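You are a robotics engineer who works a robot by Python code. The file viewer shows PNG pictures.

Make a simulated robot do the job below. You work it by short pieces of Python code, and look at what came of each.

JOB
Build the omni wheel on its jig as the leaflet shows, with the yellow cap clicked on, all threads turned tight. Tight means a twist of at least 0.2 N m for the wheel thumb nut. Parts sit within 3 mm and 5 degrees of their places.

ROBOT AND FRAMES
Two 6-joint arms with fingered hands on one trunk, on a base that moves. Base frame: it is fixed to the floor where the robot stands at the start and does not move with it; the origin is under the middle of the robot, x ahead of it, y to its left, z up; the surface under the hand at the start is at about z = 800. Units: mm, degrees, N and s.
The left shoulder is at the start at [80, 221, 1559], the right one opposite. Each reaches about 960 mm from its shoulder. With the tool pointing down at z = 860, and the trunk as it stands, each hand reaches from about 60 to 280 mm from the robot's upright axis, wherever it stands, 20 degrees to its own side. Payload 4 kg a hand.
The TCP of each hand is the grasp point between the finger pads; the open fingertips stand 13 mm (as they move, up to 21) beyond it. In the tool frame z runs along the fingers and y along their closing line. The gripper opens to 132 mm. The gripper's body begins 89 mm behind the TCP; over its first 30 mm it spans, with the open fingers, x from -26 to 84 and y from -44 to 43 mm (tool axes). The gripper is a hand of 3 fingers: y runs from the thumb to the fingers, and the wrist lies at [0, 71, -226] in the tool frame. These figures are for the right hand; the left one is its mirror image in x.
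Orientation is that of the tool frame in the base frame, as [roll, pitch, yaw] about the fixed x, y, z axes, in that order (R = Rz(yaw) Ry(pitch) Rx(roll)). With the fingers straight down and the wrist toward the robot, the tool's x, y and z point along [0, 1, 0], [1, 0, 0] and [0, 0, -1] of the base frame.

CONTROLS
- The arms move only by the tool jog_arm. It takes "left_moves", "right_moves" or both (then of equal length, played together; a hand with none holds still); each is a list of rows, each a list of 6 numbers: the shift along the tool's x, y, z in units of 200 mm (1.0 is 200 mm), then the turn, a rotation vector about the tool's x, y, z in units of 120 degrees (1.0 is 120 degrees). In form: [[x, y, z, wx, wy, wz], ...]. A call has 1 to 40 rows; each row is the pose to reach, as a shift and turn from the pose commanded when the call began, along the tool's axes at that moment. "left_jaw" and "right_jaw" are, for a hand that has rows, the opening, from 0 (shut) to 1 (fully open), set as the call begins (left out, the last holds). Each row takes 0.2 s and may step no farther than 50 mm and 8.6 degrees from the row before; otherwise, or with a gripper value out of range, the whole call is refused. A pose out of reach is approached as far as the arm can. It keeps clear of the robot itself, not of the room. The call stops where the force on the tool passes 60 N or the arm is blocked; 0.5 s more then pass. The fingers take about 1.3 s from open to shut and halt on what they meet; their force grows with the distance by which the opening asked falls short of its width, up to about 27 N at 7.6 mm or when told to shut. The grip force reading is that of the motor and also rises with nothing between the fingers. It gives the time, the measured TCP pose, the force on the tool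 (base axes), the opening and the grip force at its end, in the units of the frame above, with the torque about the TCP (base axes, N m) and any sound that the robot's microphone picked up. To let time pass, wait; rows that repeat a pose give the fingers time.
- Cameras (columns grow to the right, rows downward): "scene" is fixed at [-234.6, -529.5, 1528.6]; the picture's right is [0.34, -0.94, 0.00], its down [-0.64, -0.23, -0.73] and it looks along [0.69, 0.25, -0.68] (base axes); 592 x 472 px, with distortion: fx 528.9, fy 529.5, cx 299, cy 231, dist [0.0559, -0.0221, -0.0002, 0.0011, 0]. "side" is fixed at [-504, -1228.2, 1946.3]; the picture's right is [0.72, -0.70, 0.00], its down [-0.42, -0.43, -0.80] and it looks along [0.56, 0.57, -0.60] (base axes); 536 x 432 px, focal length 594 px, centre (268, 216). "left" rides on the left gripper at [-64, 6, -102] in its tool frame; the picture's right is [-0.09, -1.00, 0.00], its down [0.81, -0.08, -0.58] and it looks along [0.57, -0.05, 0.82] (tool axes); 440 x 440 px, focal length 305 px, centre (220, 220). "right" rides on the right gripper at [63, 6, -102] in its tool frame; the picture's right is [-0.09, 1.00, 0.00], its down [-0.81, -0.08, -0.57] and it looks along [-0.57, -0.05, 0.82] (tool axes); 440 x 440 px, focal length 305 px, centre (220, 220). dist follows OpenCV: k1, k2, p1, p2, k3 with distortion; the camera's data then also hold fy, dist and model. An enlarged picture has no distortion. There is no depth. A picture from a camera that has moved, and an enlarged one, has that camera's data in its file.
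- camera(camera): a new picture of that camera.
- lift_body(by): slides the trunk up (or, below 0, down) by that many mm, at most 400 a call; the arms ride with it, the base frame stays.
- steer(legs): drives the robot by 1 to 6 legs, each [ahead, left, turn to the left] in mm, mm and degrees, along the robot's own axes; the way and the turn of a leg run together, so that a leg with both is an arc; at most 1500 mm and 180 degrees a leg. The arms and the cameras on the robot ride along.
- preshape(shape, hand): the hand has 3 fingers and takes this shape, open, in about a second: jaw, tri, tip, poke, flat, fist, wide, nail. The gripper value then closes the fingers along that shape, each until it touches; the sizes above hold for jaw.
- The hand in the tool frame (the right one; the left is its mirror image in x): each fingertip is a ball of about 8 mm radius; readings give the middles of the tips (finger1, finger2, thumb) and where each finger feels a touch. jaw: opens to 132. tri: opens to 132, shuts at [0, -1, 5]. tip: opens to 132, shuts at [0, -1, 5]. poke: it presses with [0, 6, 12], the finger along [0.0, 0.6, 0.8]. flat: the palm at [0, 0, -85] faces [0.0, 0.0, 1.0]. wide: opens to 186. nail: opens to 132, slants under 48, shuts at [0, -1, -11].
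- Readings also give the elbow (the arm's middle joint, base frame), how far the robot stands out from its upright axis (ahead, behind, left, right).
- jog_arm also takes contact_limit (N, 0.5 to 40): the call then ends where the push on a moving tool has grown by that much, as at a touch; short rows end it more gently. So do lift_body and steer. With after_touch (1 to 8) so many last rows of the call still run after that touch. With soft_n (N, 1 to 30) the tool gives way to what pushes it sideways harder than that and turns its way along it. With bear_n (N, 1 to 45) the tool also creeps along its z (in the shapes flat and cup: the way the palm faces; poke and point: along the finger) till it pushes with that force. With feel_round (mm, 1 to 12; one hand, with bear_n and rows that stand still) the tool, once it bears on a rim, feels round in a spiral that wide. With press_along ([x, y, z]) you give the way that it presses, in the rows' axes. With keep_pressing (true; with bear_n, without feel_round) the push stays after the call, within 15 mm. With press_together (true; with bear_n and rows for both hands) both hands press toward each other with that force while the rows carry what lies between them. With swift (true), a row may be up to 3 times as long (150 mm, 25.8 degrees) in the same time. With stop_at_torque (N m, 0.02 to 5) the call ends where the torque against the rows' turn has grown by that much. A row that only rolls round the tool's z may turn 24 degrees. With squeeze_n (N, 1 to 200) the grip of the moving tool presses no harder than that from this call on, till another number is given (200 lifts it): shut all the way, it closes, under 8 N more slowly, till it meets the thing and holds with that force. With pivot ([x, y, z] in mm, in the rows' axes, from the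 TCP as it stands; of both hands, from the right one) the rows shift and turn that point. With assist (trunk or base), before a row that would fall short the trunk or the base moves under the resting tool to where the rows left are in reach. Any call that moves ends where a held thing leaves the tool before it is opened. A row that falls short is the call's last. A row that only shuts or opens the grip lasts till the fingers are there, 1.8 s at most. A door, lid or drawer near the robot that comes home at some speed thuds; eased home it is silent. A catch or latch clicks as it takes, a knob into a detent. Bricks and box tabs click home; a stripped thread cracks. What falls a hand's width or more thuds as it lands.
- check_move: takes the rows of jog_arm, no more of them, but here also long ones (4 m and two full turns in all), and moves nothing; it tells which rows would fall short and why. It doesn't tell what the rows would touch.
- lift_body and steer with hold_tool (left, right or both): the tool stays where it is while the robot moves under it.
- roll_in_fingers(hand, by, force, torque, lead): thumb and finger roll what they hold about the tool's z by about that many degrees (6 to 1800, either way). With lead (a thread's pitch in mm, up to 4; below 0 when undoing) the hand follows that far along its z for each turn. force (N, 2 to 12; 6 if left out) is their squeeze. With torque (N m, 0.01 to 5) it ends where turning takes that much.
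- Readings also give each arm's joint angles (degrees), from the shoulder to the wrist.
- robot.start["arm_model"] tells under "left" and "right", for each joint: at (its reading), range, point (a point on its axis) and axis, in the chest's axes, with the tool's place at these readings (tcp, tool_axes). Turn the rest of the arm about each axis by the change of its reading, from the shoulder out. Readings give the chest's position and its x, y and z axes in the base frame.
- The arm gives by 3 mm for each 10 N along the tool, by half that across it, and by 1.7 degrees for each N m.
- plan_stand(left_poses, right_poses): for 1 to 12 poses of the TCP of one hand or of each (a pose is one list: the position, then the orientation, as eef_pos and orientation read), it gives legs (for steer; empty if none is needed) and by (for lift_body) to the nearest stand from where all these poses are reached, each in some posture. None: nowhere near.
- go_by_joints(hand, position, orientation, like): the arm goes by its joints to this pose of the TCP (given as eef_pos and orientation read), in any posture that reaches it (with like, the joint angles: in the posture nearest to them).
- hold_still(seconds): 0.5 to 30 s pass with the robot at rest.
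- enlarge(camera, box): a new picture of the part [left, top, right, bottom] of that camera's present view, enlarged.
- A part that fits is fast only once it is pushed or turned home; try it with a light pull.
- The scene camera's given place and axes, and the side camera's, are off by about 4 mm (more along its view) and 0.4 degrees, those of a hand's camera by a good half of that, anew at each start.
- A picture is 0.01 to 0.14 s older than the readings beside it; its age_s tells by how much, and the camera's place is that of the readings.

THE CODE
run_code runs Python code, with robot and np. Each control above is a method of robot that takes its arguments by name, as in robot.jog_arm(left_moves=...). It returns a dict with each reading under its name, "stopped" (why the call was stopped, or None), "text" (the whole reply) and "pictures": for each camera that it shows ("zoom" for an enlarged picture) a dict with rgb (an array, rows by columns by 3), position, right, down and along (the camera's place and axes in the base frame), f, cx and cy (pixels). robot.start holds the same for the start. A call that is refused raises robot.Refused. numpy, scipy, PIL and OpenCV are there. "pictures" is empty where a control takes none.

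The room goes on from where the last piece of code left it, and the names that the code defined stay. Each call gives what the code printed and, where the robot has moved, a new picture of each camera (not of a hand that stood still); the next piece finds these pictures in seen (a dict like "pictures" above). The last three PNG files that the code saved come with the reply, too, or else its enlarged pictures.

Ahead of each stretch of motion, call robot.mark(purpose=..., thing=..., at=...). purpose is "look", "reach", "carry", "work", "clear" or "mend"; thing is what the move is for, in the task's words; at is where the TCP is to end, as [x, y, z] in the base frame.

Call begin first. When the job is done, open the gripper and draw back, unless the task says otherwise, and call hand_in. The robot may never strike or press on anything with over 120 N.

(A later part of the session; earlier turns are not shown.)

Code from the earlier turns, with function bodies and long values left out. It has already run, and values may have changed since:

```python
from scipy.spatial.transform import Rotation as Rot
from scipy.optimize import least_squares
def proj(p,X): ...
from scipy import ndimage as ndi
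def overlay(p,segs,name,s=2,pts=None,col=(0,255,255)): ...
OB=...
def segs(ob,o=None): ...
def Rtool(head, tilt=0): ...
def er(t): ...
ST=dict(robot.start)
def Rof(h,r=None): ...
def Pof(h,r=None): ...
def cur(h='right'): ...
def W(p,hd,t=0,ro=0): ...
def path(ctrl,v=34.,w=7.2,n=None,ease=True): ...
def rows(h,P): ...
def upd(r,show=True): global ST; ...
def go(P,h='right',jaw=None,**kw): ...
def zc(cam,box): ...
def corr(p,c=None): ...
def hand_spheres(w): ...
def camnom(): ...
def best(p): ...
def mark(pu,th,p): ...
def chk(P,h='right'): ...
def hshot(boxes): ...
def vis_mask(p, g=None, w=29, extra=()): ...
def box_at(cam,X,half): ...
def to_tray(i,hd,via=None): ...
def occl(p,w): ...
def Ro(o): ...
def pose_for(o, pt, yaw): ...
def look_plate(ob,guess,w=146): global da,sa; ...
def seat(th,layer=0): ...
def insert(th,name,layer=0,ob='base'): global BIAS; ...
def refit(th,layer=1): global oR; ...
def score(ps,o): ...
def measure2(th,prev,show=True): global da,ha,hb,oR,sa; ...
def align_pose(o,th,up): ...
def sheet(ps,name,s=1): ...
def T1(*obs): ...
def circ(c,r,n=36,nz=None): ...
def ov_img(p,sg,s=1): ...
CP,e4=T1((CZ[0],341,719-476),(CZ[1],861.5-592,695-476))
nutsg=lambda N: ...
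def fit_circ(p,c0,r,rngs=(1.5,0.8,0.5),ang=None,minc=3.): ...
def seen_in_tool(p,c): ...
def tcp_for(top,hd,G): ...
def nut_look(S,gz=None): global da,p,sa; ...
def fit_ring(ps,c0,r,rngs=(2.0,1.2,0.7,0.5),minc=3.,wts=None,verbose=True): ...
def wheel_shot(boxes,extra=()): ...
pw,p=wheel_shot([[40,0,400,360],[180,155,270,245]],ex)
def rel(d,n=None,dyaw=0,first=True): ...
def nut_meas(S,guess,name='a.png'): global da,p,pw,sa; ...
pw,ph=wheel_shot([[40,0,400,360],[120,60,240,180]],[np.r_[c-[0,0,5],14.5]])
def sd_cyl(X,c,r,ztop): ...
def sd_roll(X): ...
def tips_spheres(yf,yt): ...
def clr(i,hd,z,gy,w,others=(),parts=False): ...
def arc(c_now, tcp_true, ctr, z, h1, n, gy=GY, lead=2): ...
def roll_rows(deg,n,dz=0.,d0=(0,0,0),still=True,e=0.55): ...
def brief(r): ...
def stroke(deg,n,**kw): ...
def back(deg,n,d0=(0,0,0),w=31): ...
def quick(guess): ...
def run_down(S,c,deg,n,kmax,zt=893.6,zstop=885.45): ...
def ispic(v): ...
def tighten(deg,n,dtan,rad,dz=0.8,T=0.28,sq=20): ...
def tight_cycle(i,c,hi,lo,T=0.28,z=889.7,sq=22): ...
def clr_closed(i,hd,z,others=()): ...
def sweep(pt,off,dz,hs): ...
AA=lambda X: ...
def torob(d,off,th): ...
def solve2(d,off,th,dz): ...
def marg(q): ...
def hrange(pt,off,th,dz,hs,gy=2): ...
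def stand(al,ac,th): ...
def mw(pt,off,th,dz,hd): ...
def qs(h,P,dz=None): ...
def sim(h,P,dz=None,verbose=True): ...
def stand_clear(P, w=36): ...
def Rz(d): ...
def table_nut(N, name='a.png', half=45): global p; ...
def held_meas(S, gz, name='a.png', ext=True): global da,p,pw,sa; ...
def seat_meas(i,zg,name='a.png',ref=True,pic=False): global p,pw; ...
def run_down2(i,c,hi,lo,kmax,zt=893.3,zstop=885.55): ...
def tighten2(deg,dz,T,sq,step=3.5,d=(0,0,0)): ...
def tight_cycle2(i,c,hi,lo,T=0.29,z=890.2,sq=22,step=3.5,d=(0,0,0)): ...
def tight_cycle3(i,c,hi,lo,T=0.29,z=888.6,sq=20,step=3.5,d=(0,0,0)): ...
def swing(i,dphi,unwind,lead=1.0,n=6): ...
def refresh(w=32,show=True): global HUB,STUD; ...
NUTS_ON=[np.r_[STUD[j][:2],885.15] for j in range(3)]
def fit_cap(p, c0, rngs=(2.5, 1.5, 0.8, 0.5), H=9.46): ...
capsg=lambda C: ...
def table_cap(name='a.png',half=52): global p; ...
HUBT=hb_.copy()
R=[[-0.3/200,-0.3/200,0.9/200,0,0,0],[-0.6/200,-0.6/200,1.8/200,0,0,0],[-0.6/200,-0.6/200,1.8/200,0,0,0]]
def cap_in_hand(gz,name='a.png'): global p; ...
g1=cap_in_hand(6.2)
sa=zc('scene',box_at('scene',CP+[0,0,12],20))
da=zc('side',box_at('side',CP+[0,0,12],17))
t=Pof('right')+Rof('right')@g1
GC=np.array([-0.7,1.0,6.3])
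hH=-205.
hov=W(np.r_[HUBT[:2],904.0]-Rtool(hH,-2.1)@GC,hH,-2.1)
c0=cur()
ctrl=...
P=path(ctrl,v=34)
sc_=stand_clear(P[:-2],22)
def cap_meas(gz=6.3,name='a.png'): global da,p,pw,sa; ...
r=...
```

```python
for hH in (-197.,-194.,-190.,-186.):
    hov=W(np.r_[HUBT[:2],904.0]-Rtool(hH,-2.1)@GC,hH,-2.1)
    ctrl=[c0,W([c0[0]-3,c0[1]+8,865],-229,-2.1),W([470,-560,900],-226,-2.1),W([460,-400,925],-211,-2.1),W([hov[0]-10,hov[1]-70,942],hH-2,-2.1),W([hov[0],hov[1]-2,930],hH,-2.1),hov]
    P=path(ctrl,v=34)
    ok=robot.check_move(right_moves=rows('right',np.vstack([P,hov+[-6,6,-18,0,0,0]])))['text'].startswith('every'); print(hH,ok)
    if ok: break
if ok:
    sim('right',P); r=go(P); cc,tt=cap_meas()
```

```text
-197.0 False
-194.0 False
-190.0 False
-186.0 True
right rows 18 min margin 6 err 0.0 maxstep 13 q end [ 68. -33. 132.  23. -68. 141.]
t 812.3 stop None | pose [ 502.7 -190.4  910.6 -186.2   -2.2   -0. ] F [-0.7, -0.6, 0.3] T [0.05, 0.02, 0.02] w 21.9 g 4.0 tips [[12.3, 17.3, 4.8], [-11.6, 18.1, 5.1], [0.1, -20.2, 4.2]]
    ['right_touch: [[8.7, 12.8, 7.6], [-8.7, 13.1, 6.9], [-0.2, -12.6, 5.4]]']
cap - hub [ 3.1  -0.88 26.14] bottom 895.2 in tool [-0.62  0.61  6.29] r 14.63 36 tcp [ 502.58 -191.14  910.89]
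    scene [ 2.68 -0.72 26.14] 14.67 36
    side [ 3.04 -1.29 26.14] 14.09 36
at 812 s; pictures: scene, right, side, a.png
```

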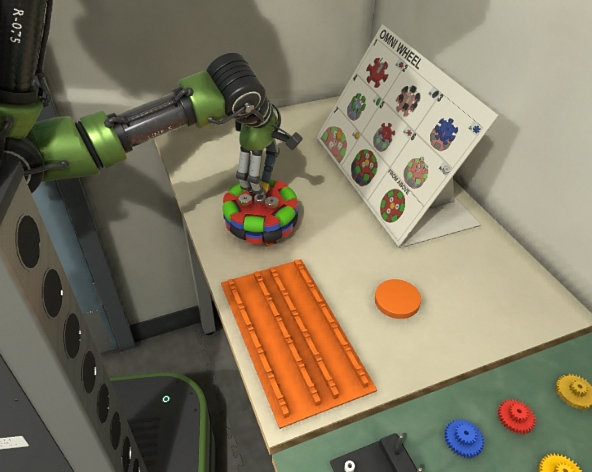

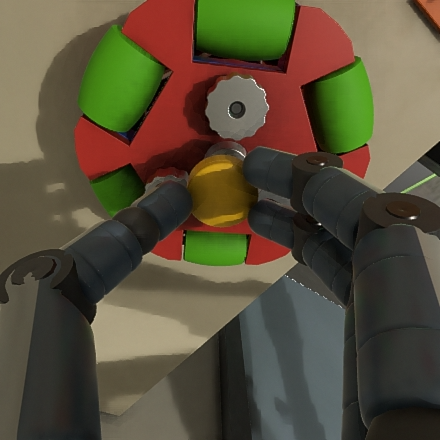

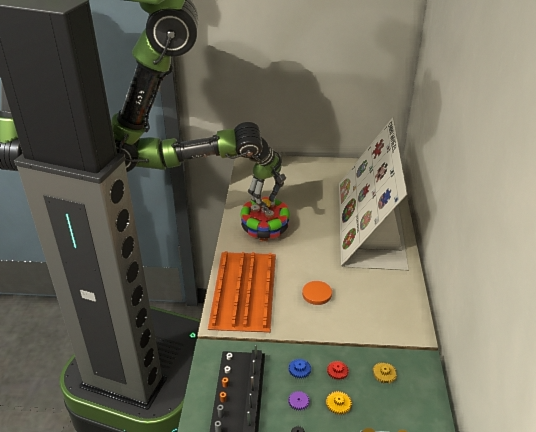

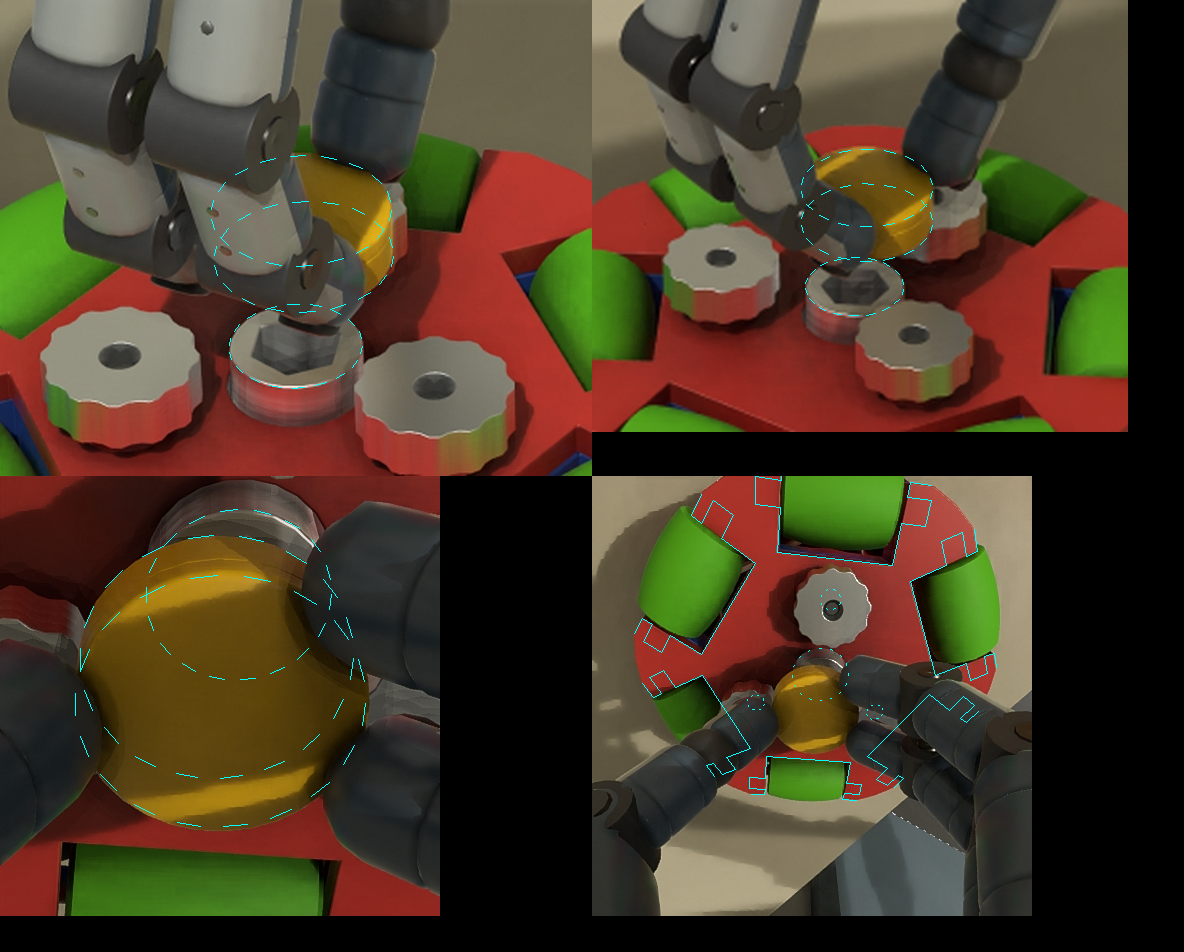

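```python
def yel_img(p):
    im=p['rgb'].astype(float)+1; R_,G_,B_=im[...,0],im[...,1],im[...,2]; g=G_/R_; b=B_/G_
    return np.clip(np.minimum(np.minimum((g-0.38)/0.16,(1.05-g)/0.14),(0.72-b)/0.3),0,1)
def fit_cap3(ps,c0,rngs=(2.5,1.5,.8,.5),H=9.46,R0=14.8,sz=3.,tilt=False,masks=None):
    x0=np.r_[c0,R0,0,0]; x=x0.copy(); a=np.radians(np.arange(0,360,3.)); U=np.stack([np.cos(a),np.sin(a),0*a],1); D=np.stack([-np.sin(a),np.cos(a),0*a],1)
    Y=[yel_img(p) for p in ps]
    def pts(x,dz): return x[:3]+Rot.from_rotvec([x[4],x[5],0],degrees=True).apply(x[3]*U+dz)
    for rg in rngs:
        M=[]
        for j,(p,y) in enumerate(zip(ps,Y)):
            q=corr(p); v=x[:3]-q['position']; sc=q['f']/(v@q['along']); v=v*[1,1,0]; v/=np.linalg.norm(v); dz=np.where(U@v<0,-H,0.)[:,None]*np.array([0,0,1.])
            X=pts(x,dz); u=proj(q,X); t=proj(q,X+0.2*D)-u; t/=np.linalg.norm(t,axis=1)[:,None]; n=np.stack([-t[:,1],t[:,0]],1); n*=np.sign(((u-u.mean(0))*n).sum(1))[:,None]
            s=np.arange(-rg*sc-2,rg*sc+2,0.25); xy=u[:,None]+n[:,None]*s[None,:,None]-0.5; pr=ndi.map_coordinates(y,[xy[...,1],xy[...,0]],order=1,mode='nearest')
            ok=(pr[:,:4].mean(1)>0.8)&(pr[:,-4:].mean(1)<0.25)&(np.abs(U@v)>0.05); off=s[0]+0.25*np.clip((pr-0.1)/0.8,0,1).sum(1)-0.125
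            if masks and masks[j] is not None: ok&=masks[j](X)
            M.append((q,sc,dz,ok,u+n*off[:,None],n))
        def f(x): return np.concatenate([((proj(q,pts(x,dz))-uv)*n).sum(1)[ok]/sc for q,sc,dz,ok,uv,n in M]+[(x-x0)*np.array([.02,.02,.15/sz,1.5,.02 if tilt else 3,.02 if tilt else 3])])
        s_=least_squares(f,x,loss='cauchy',f_scale=0.15); x=s_.x
    return x,[int(m[3].sum()) for m in M],float(np.median(np.abs(s_.fun)))
def hand_mask(p,tt,w):
    S=hand_spheres(w); S=S[(S[:,0]<60)&(S[:,2]>-100)]; X=S[:,:3]@Rof('right').T+tt; r=S[:,3]+0.8
    ex=np.array([np.r_[x+[0,0,-4.5]+10*er(a),4.5] for x in NUTS_ON for a in range(0,360,20)]); X=np.vstack([X,ex[:,:3]]); r=np.r_[r,ex[:,3]]
    def m(Pw):
        C=corr(p)['position']; D=Pw-C; L=np.linalg.norm(D,axis=1); D=D/L[:,None]; V=X-C; t=D@V.T; d2=(V**2).sum(1)[None]-t**2
        return ~((d2<r[None]**2)&(t<L[:,None]+3)&(t>0)).any(1)
    return m
def cap_meas(guess=None,name='a.png',w=22,tilt=False):
    global p,pw,sa,da
    t=Pof('right')+Rof('right')@GC if guess is None else guess
    ex=[np.r_[t-[0,0,5],16]]+[np.r_[x-[0,0,5],14.5] for x in NUTS_ON]
    p0,=hshot([[0,0,440,440]]); u=proj(corr(p0),t-[0,0,4])[0]
    pw,p=wheel_shot([[40,0,400,360],[int(u[0]-54),int(u[1]-54),int(u[0]+54),int(u[1]+54)]],ex); tt=best(p)
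    if guess is None: t=tt+Rof('right')@GC
    sa=zc('scene',box_at('scene',t-[0,0,8],20)); da=zc('side',box_at('side',t-[0,0,8],16))
    x,n,e=fit_cap3([sa,da,p],t,masks=[hand_mask(q,tt,w) for q in (sa,da,p)],tilt=tilt); cc=x[:3]
    print('cap - hub',(cc-HUBT).round(2),'bottom',round(cc[2]-9.46,2),'in tool',Rof('right').T@(cc-tt),'r,tilt',x[3:].round(2),n,round(e,3),'tcp',tt)
    sheet([ov_img(q,capsg(cc)+circ(HUBT,11)) for q in (sa,da,p)]+[ov_img(pw,list(segs('top2',OB['top2'])))],name)
    return cc,tt
cc,tt=cap_meas(name='b.png')
d=np.r_[(HUBT-cc)[:2],902.6-tt[2]]; print(d)
if np.linalg.norm(d[:2])<4.5:
    go(rel(d,n=4),contact_limit=1.5); cc,tt=cap_meas()
```

```text
cap - hub [ 2.98 -0.67 26.35] bottom 895.39 in tool [-0.82  0.75  6.08] r,tilt [14.85  0.02 -0.01] [30, 59, 77] 0.072 tcp [ 502.57 -191.14  910.89]
[-2.98  0.67 -8.29]
t 813.7 stop None | pose [ 498.8 -190.6  901.6 -186.2   -2.2   -0. ] F [0.0, -0.4, -0.2] T [0.04, -0.03, 0.03] w 22.6 g 3.6 tips [[12.3, 17.3, 4.8], [-11.6, 18.1, 5.1], [0.1, -20.2, 4.2]]
    ['right_touch: [[8.0, 12.0, 6.8], [-8.3, 15.1, 5.6], [-0.1, -13.2, 5.9]]']
cap - hub [-0.78 -0.75 18.39] bottom 887.43 in tool [-0.23  0.78  5.57] r,tilt [14.64 -0.02  0.02] [30, 53, 81] 0.062 tcp [ 498.87 -190.63  902.42]
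at 814 s; pictures: scene, right, side, b.png, a.png
```

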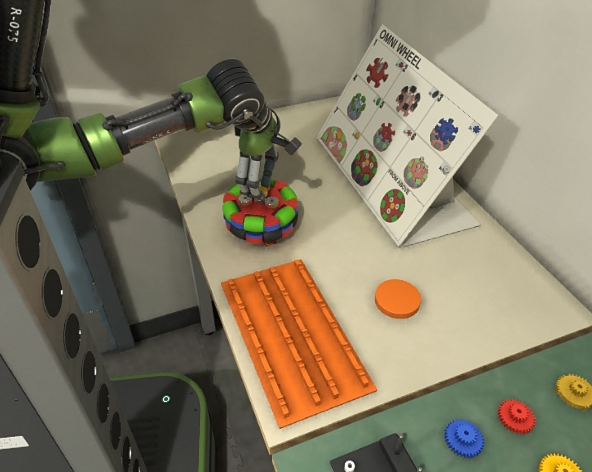

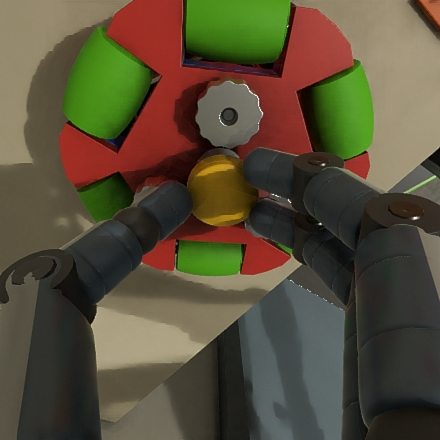

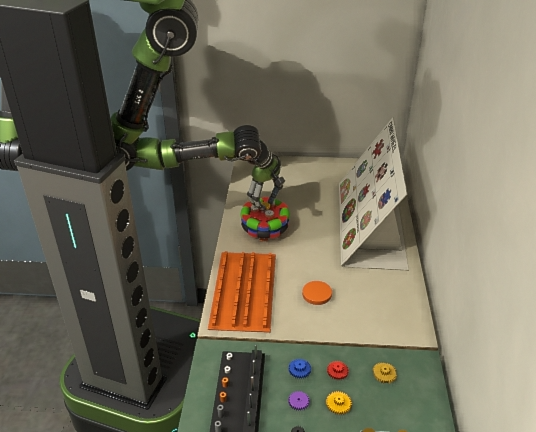

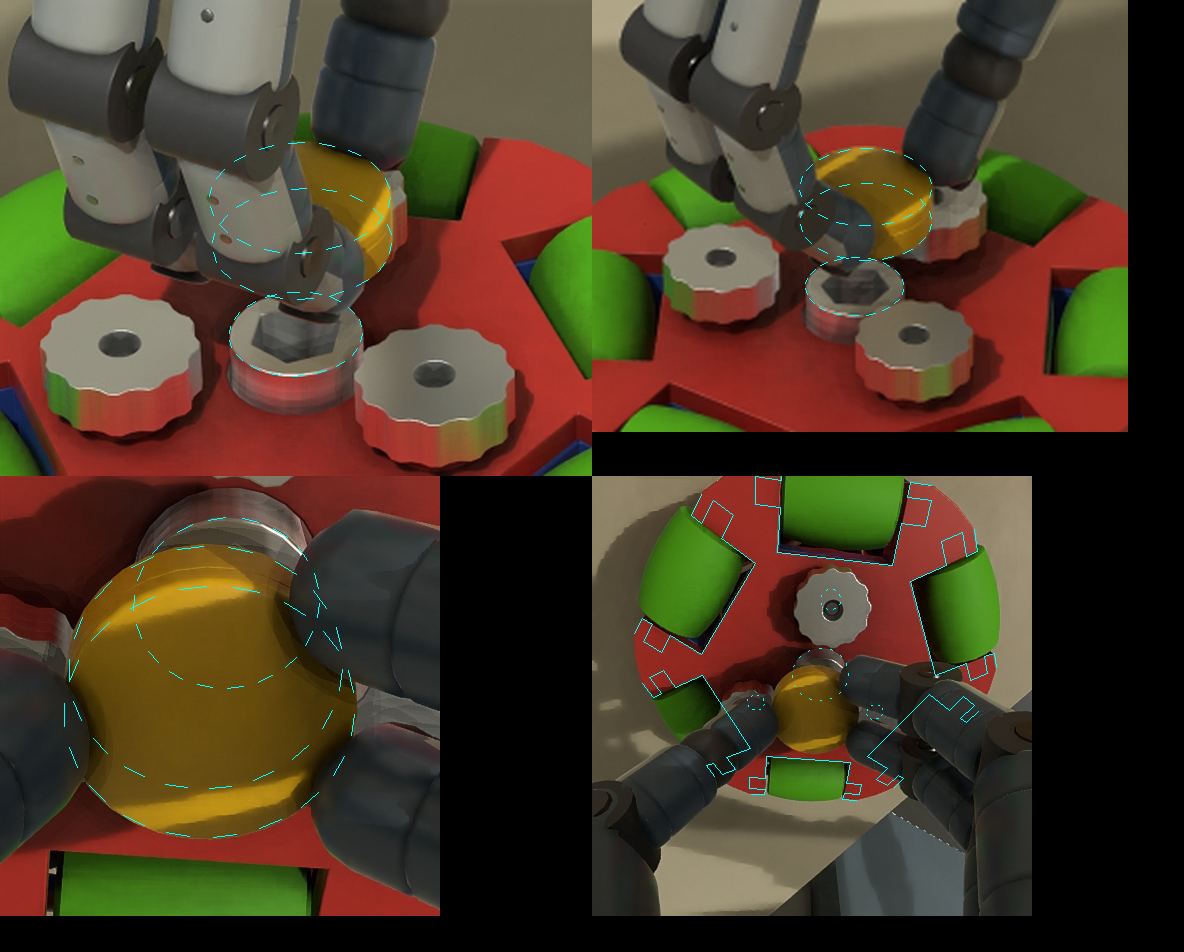

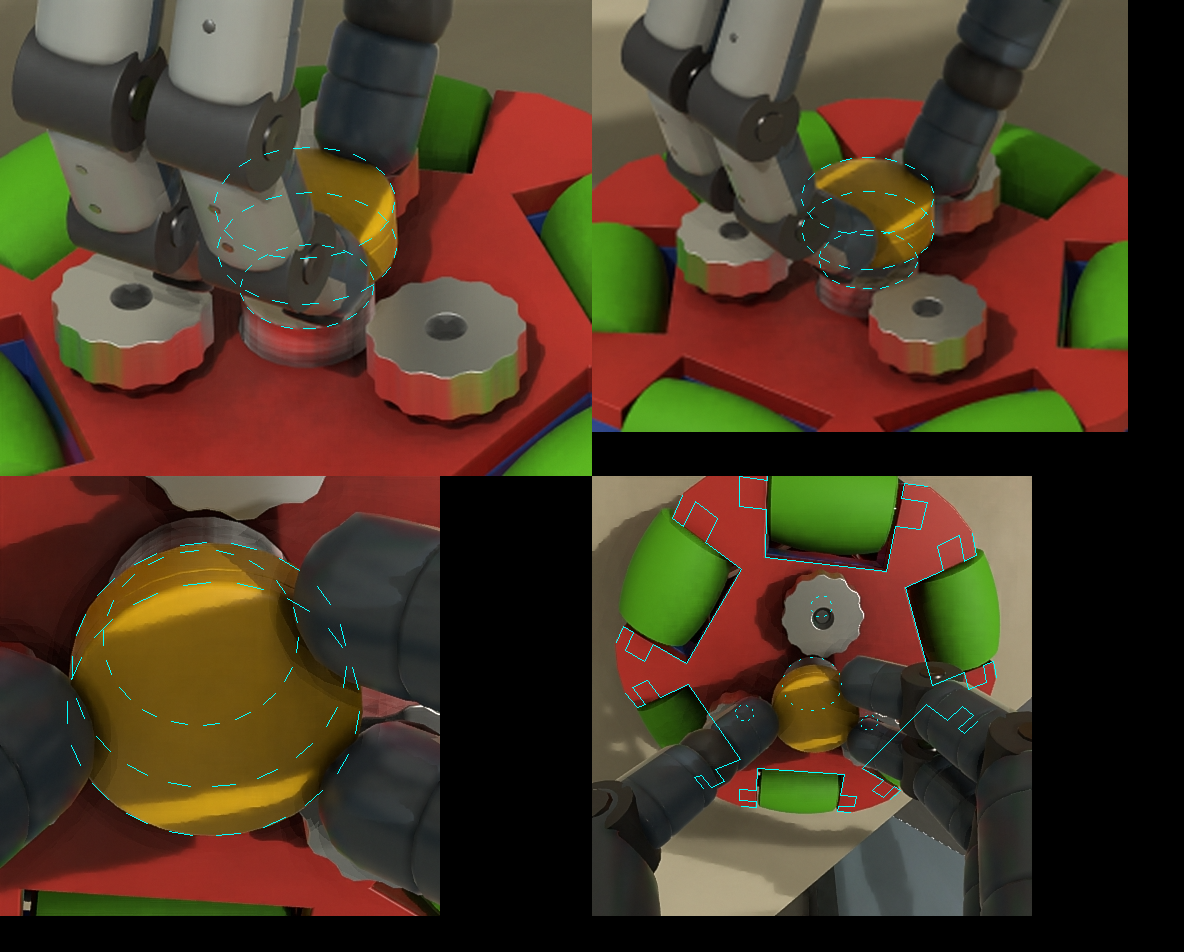

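```python
d=np.array([0.7,0.5,-2.0]); go(rel(d,n=3),contact_limit=1.2); print(ST.get('right_touch'))
cc,tt=cap_meas()
t_=tt+Rof('right')@np.array([-0.55,0.77,5.9]); print('by grip',t_-HUBT)
```

```text
t 814.7 stop None | pose [ 499.9 -190.5  899.2 -186.2   -2.2   -0. ] F [0.2, 0.4, 0.6] T [0.01, 0.0, 0.04] w 22.6 g 4.2 tips [[12.3, 17.3, 4.8], [-11.6, 18.1, 5.1], [0.1, -20.2, 4.2]]
    ['right_touch: [[8.2, 14.0, 6.2], [-7.5, 13.7, 6.0], [0.0, -12.4, 6.3]]']
[[8.2, 14.0, 6.2], [-7.5, 13.7, 6.0], [0.0, -12.4, 6.3]]
cap - hub [-0.55 -0.66 16.29] bottom 885.32 in tool [-0.16  0.75  5.53] r,tilt [14.64 -0.01  0.01] [31, 50, 82] 0.062 tcp [ 499.08 -190.48  900.28]
by grip [-0.55 -0.27 15.92]
at 815 s; pictures: scene, side, a.png
```

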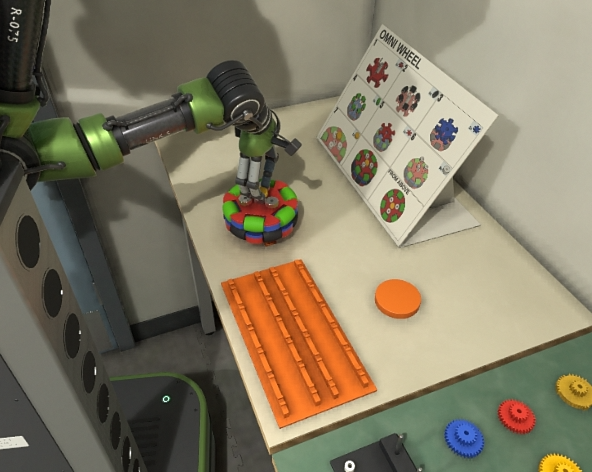

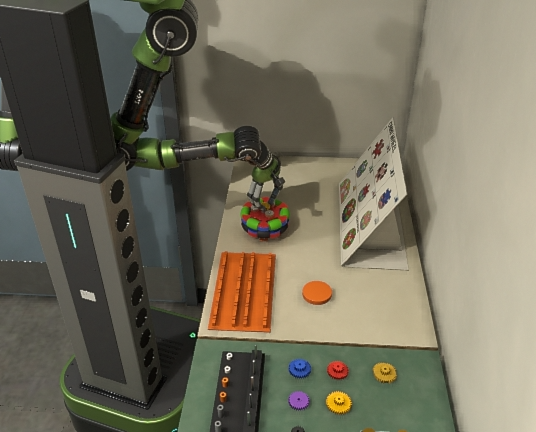

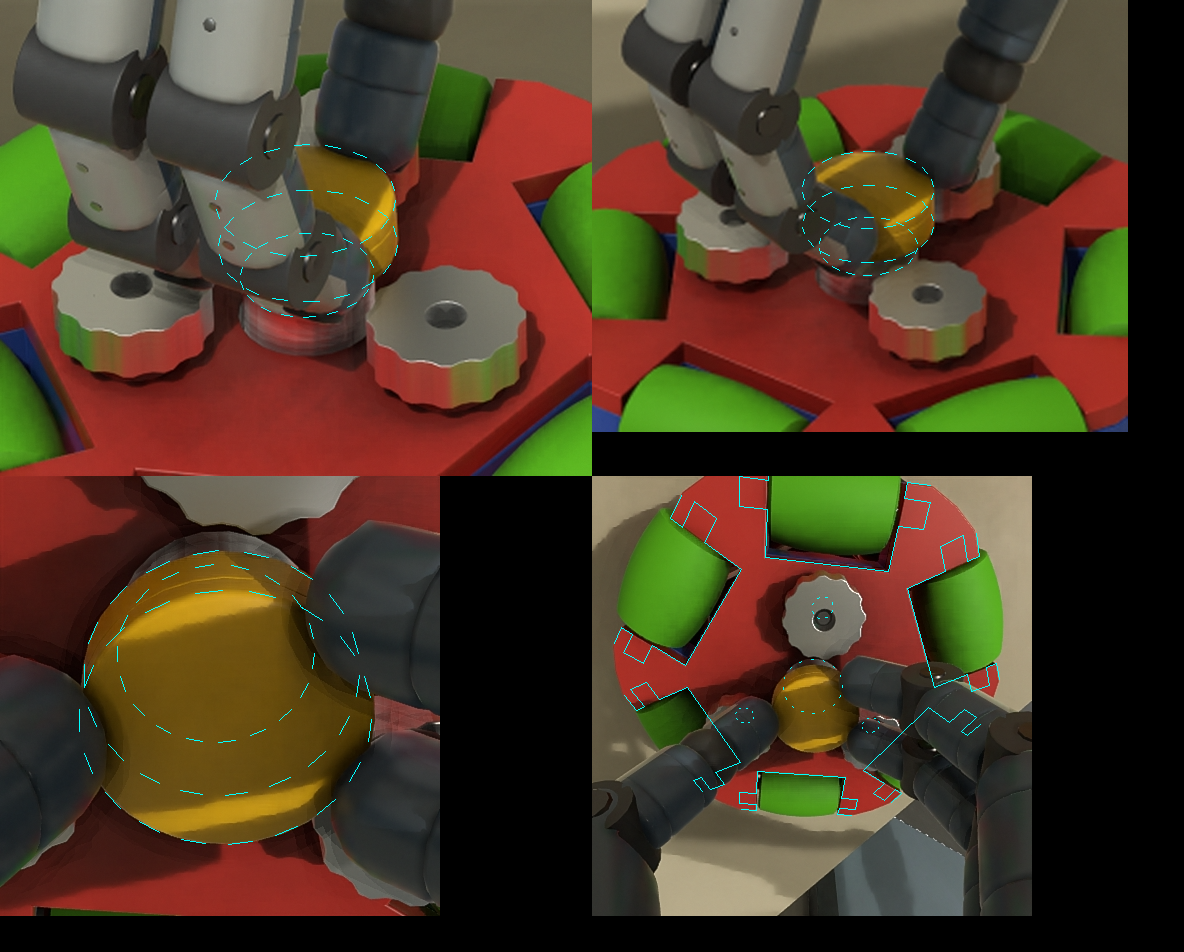

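```python
d=np.array([0.6,0.5,-0.9]); go(rel(d,n=2),contact_limit=1.2); print(ST.get('right_touch'))
cc,tt=cap_meas()
t_=tt+Rof('right')@np.array([-0.45,0.77,5.8]); print('by grip',t_-HUBT)
```

```text
t 815.9 stop stopped in row 2 (right hand): the force on the tool changed by as much as was asked; the commanded pose now lies on the row's line, as far along as the tool got | pose [ 500.  -189.4  899.2 -186.2   -2.2   -0. ] F [0.5, 0.1, 0.8] T [0.02, 0.0, -0.01] w 22.6 g 4.7 tips [[12.3, 17.3, 4.8], [-11.6, 18.1, 5.1], [-0.3, -19.2, 4.8]]
    ['right_touch: [[8.1, 13.1, 6.5], [-9.2, 14.1, 5.6], [0.1, -13.3, 7.0]]']
[[8.1, 13.1, 6.5], [-9.2, 14.1, 5.6], [0.1, -13.3, 7.0]]
cap - hub [-0.19  0.91 15.52] bottom 884.56 in tool [-0.45  0.92  6.03] r,tilt [14.76 -0.    0.01] [30, 47, 78] 0.077 tcp [ 499.6  -189.21  900.  ]
by grip [-0.03  0.89 15.74]
at 816 s; pictures: scene, side, a.png
```

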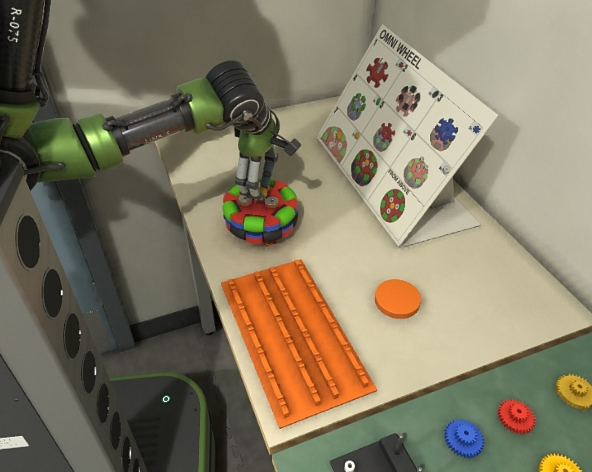

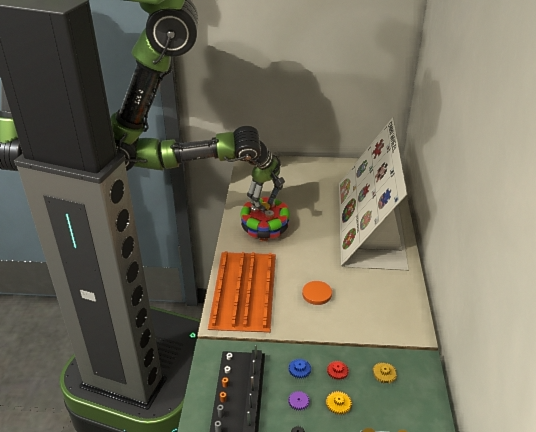

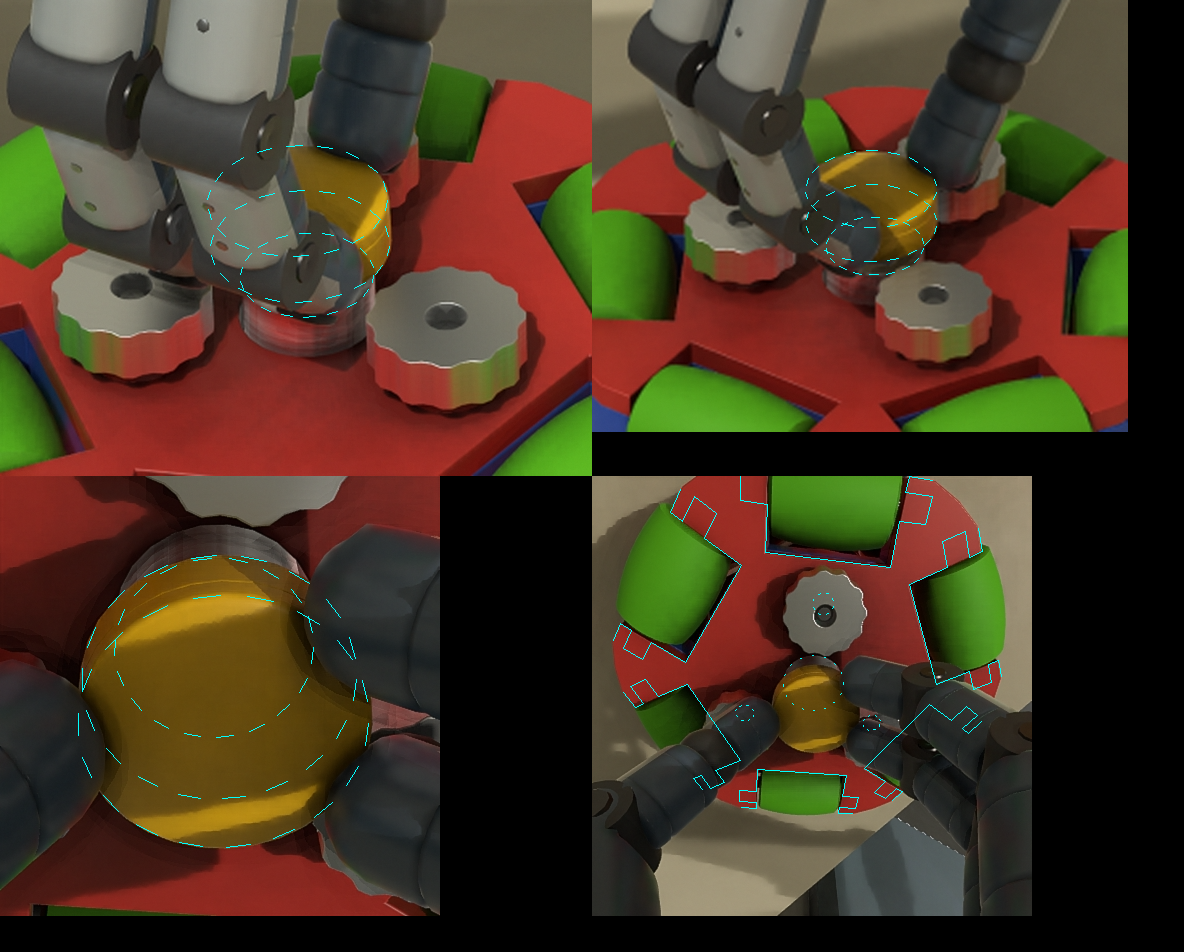

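```python
d=np.array([0.1,-0.7,0.3]); go(rel(d,n=2)); 
cc,tt=cap_meas()
t_=tt+Rof('right')@np.array([-0.45,0.85,5.9]); print('by grip',t_-HUBT)
```

```text
t 816.4 stop None | pose [ 500.  -189.5  899.2 -186.2   -2.2   -0. ] F [-0.5, 0.0, 1.1] T [0.01, -0.01, -0.01] w 22.6 g 4.6 tips [[12.3, 17.3, 4.8], [-11.6, 18.1, 5.1], [-0.3, -19.2, 4.8]]
    ['right_touch: [[8.2, 13.0, 5.7], [-7.8, 14.7, 5.5], [0.2, -13.9, 6.5]]']
cap - hub [-0.19  0.92 15.51] bottom 884.55 in tool [-0.49  0.96  6.06] r,tilt [14.76 -0.    0.01] [29, 49, 78] 0.068 tcp [ 499.64 -189.24  900.03]
by grip [-0.08  0.88 15.67]
at 816 s; pictures: scene, side, a.png
```

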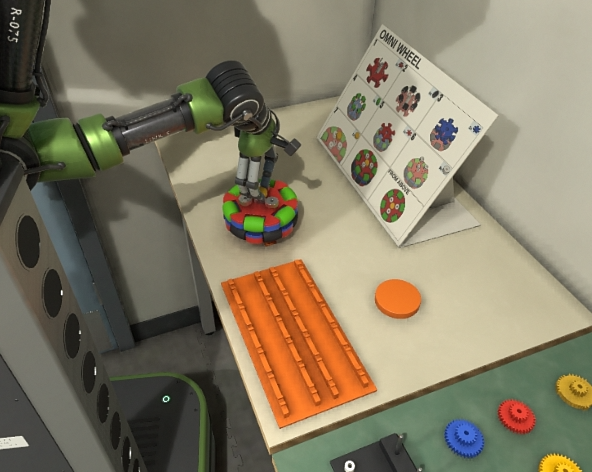

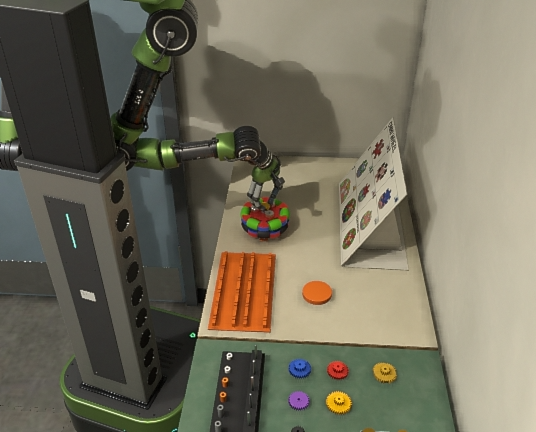

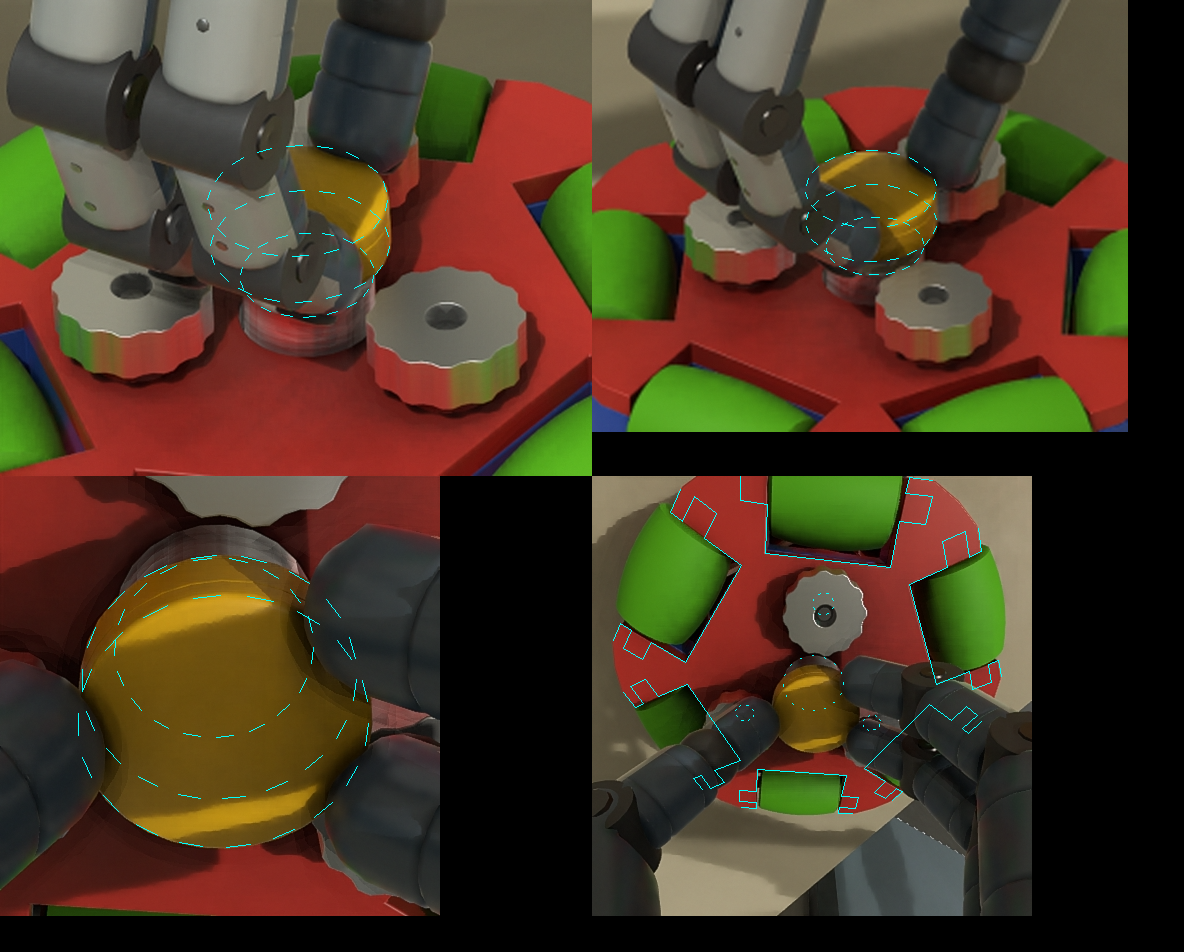

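```python
d=np.array([0.1,-0.2,0.9]); go(rel(d,n=2)); 
cc,tt=cap_meas()
t_=tt+Rof('right')@np.array([-0.45,0.85,5.9]); print('by grip',t_-HUBT)
```

```text
t 817.1 stop None | pose [ 500.3 -189.9  900.6 -186.1   -2.2   -0. ] F [0.8, -0.2, 0.4] T [-0.01, 0.02, 0.02] w 22.6 g 4.3 tips [[12.3, 17.3, 4.8], [-11.6, 18.1, 5.1], [-0.3, -19.2, 4.8]]
    ['right_touch: [[8.0, 12.4, 5.6], [-8.9, 14.5, 5.8], [-0.2, -13.3, 5.3]]']
cap - hub [ 0.5  -0.07 15.8 ] bottom 884.84 in tool [-0.61  0.69  6.19] r,tilt [14.74 -0.01  0.01] [29, 51, 79] 0.058 tcp [ 500.06 -190.32  900.46]
by grip [ 0.34 -0.21 16.1 ]
at 817 s; pictures: scene, side, a.png
```

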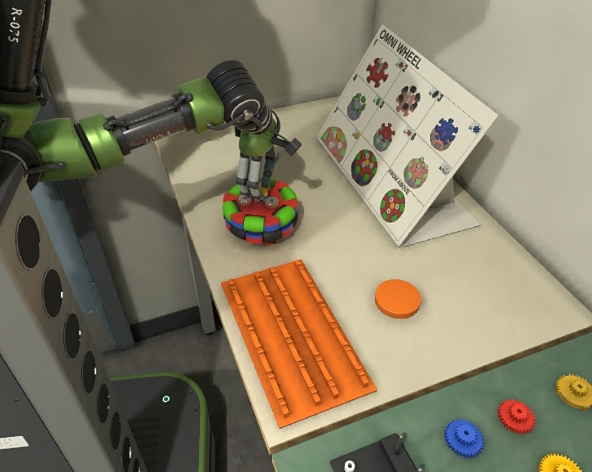

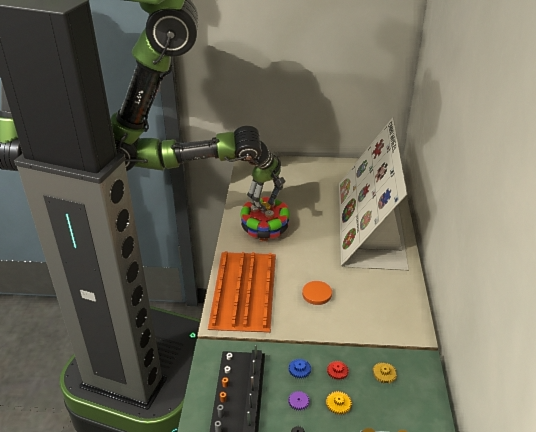

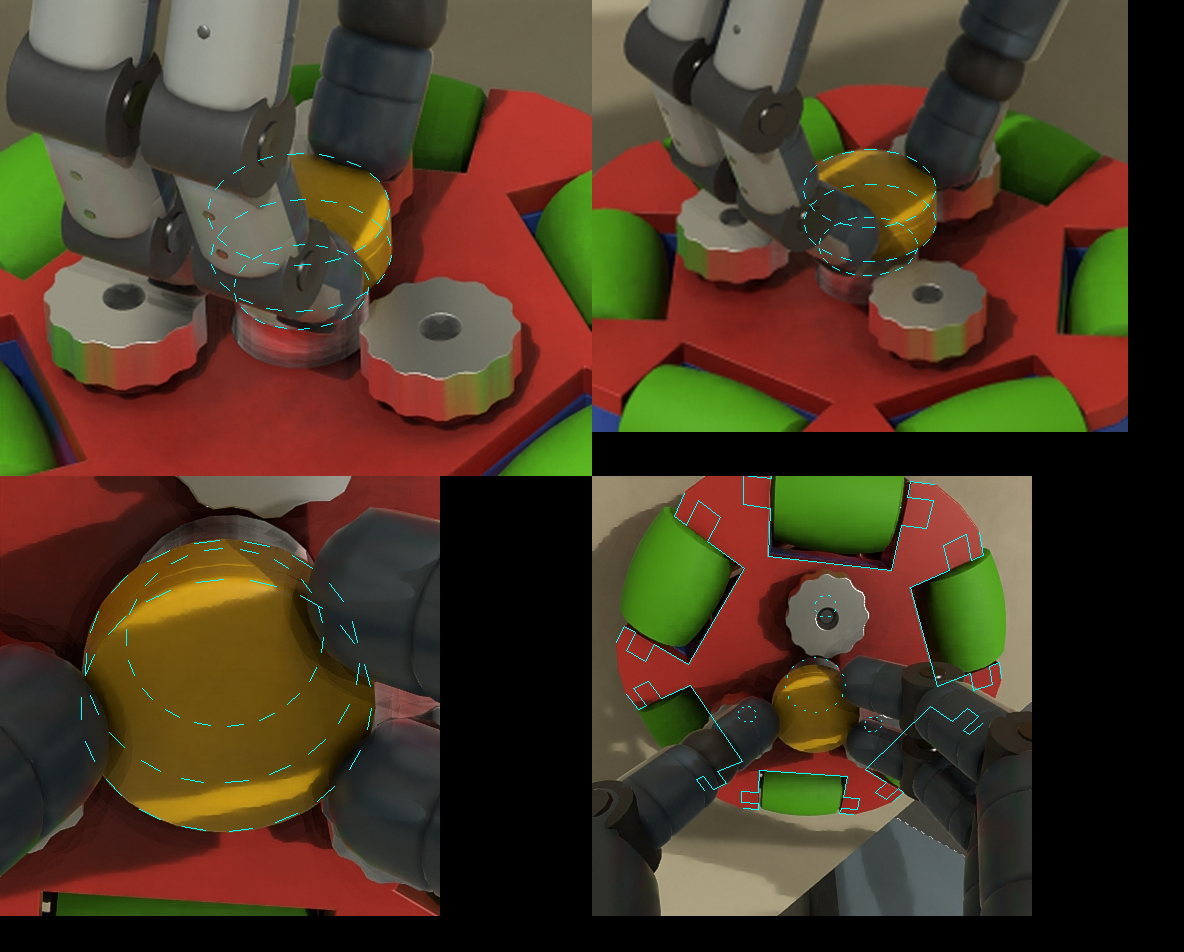

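```python
r=brief(robot.jog_arm(right_moves=[[0,0,0,0,0,0]],right_jaw=29/132)); print([l for l in r['text'].split('\n') if 'left_' not in l and 'joint' not in l][:22])
cc,tt=cap_meas(guess=np.r_[HUBT[:2],885.5],w=29,tilt=True)
```

```text
t 818.1 |  [ 500.4 -190.1  900.9 -186.2   -2.2   -0. ] F [0.1, 0.2, -0.8] T [-0.02, 0.0, 0.02] w 27.9 g 0.1 []
['time_s: 818.1', 'right_eef_pos: [500.4, -190.1, 900.9]', 'right_orientation: [177.8, 0.0, -96.2]', 'right_ft_force: [0.1, 0.2, -0.8]', 'right_mean force: [-0.23, 0.09, 0.11]', 'right_wrist_torque: [-0.02, 0.0, 0.02]', 'right_width: 27.9', 'right_grasp_force: 0.1', 'right_shape: tip', 'right_fingertips: [[12.7, 21.6, 5.7], [-12.0, 22.0, 5.0], [0.1, -22.8, 4.2]]', 'right_elbow: [180.3, 45.2, 1124.8]', 'trunk travel left (down, up): [-711.0, 129.0]', 'robot x, y, heading: [143.9, 92.1, 26.0]', 'stands out: [397.0, 290.0, 302.0, 489.0]', 'chest position: [143.0, 91.0, 1458.5]', 'chest axes: [[0.8992, 0.4375, -0.0002], [-0.4375, 0.8992, -0.0001], [0.0001, 0.0001, 1.0]]']
cap - hub [ 0.18 -0.27  4.5 ] bottom 873.54 in tool [-0.65  0.84 17.78] r,tilt [14.83 -0.7   0.52] [55, 46, 85] 0.048 tcp [ 500.32 -190.64  900.74]
at 818 s; pictures: scene, right, side, a.png
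```

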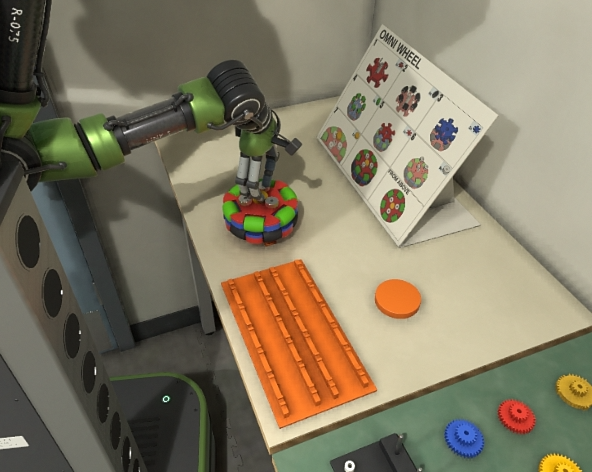

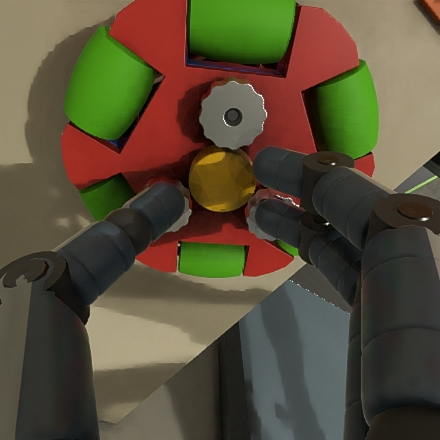

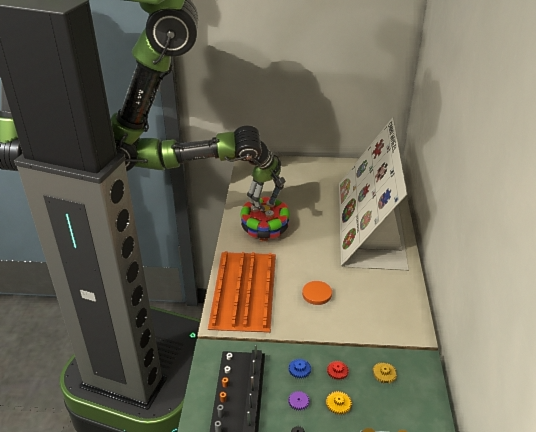

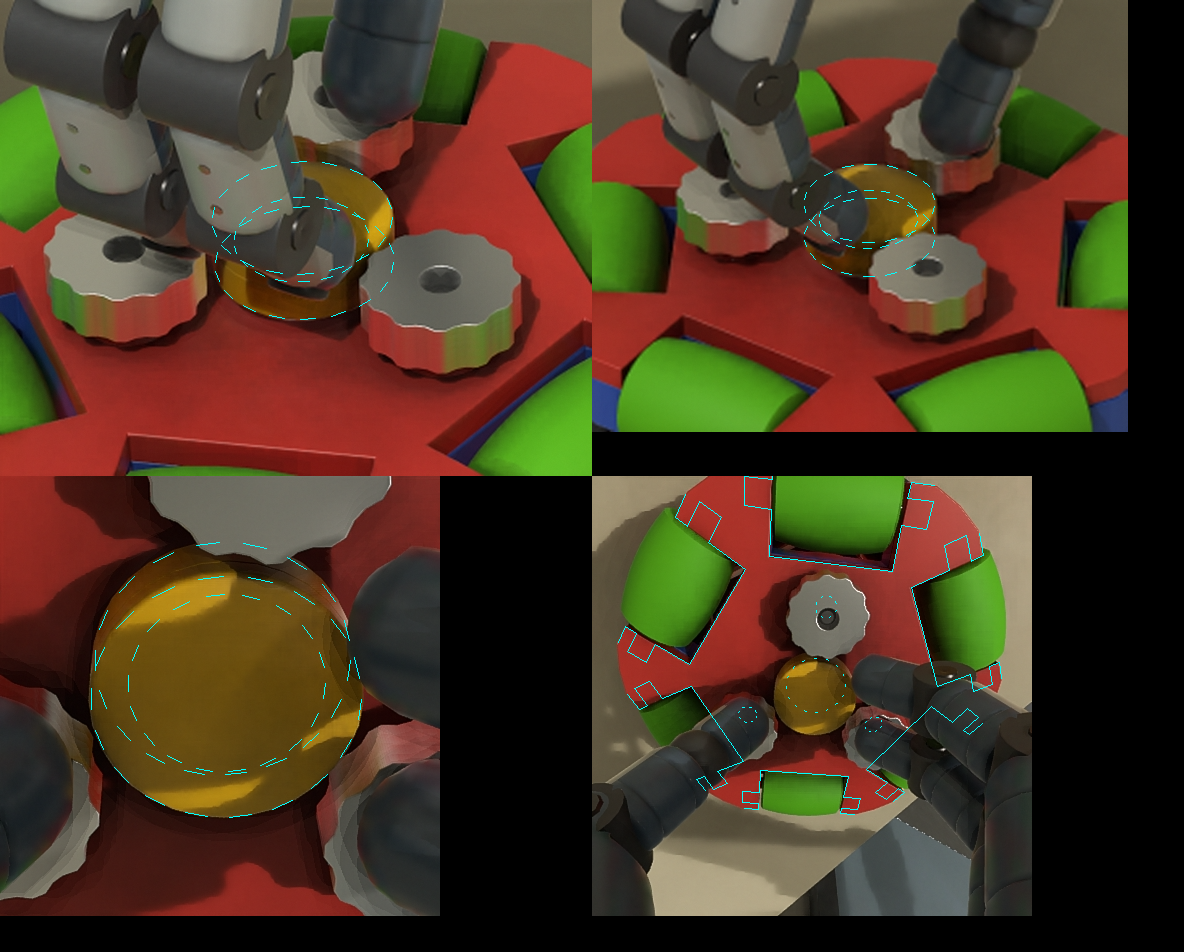

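```python
CAPC=cc.copy(); hP=-182.
want=np.r_[HUBT[:2],917.0]-6*er(hP); c0=cur(); t=W(c0[:3]+(want-tt),hP,0); m=W(c0[:3]+[0,0,10],c0[3]+1,-1.5)
P=path([c0,m,t],v=6); print(P.round(1),chk(np.vstack([P,t-[0,0,28,0,0,0]])))
mark('work','press the yellow cap home',np.r_[want[:2],893.5])
go(P)
r=upd(robot.preshape(shape='poke',hand='right')); print(r['right_fingertips'],r['right_width'])
sa=zc('scene',box_at('scene',HUBT+[0,0,30],40)); da=zc('side',box_at('side',HUBT+[0,0,30],34))
tips=np.array(r['right_fingertips'])@Rof('right').T+Pof('right'); print(tips)
overlay(sa,capsg(CAPC),'a.png',pts=tips); overlay(da,capsg(CAPC),'b.png',pts=tips)
```

```text
[[ 500.4 -190.1  902.6 -186.    -2.1   -0. ]
 [ 500.8 -190.   906.6 -185.4   -1.7   -0. ]
 [ 502.2 -189.7  912.1 -184.    -1.    -0. ]
 [ 503.9 -189.4  915.7 -182.7   -0.3   -0. ]
 [ 504.8 -189.2  917.2 -182.     0.     0. ]] True
t 819.6 stop None | pose [ 503.8 -190.4  917.9 -181.9   -0.    -0.1] F [-0.2, -0.3, 1.5] T [0.01, 0.01, -0.03] w 28.7 g 0.1 tips [[12.1, 22.6, 5.9], [-12.3, 23.4, 5.4], [0.1, -22.8, 4.2]]
t 821.2 stop None | pose [ 503.6 -190.3  918.  -181.9   -0.    -0.1] F [0.6, -0.1, 0.1] T [0.0, -0.02, 0.0] w 0.0 g 0.1 tips [[11.5, 13.3, -20.3], [-12.6, 11.4, -20.7], [0.1, 25.9, -12.4]]
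[[11.5, 13.3, -20.3], [-12.6, 11.4, -20.7], [0.1, 25.9, -12.4]] 0.0
[[ 489.92 -201.39  938.28]
 [ 492.62 -177.37  938.72]
 [ 477.71 -189.56  930.4 ]]
at 821 s; pictures: scene, right, side, a.png, b.png
```

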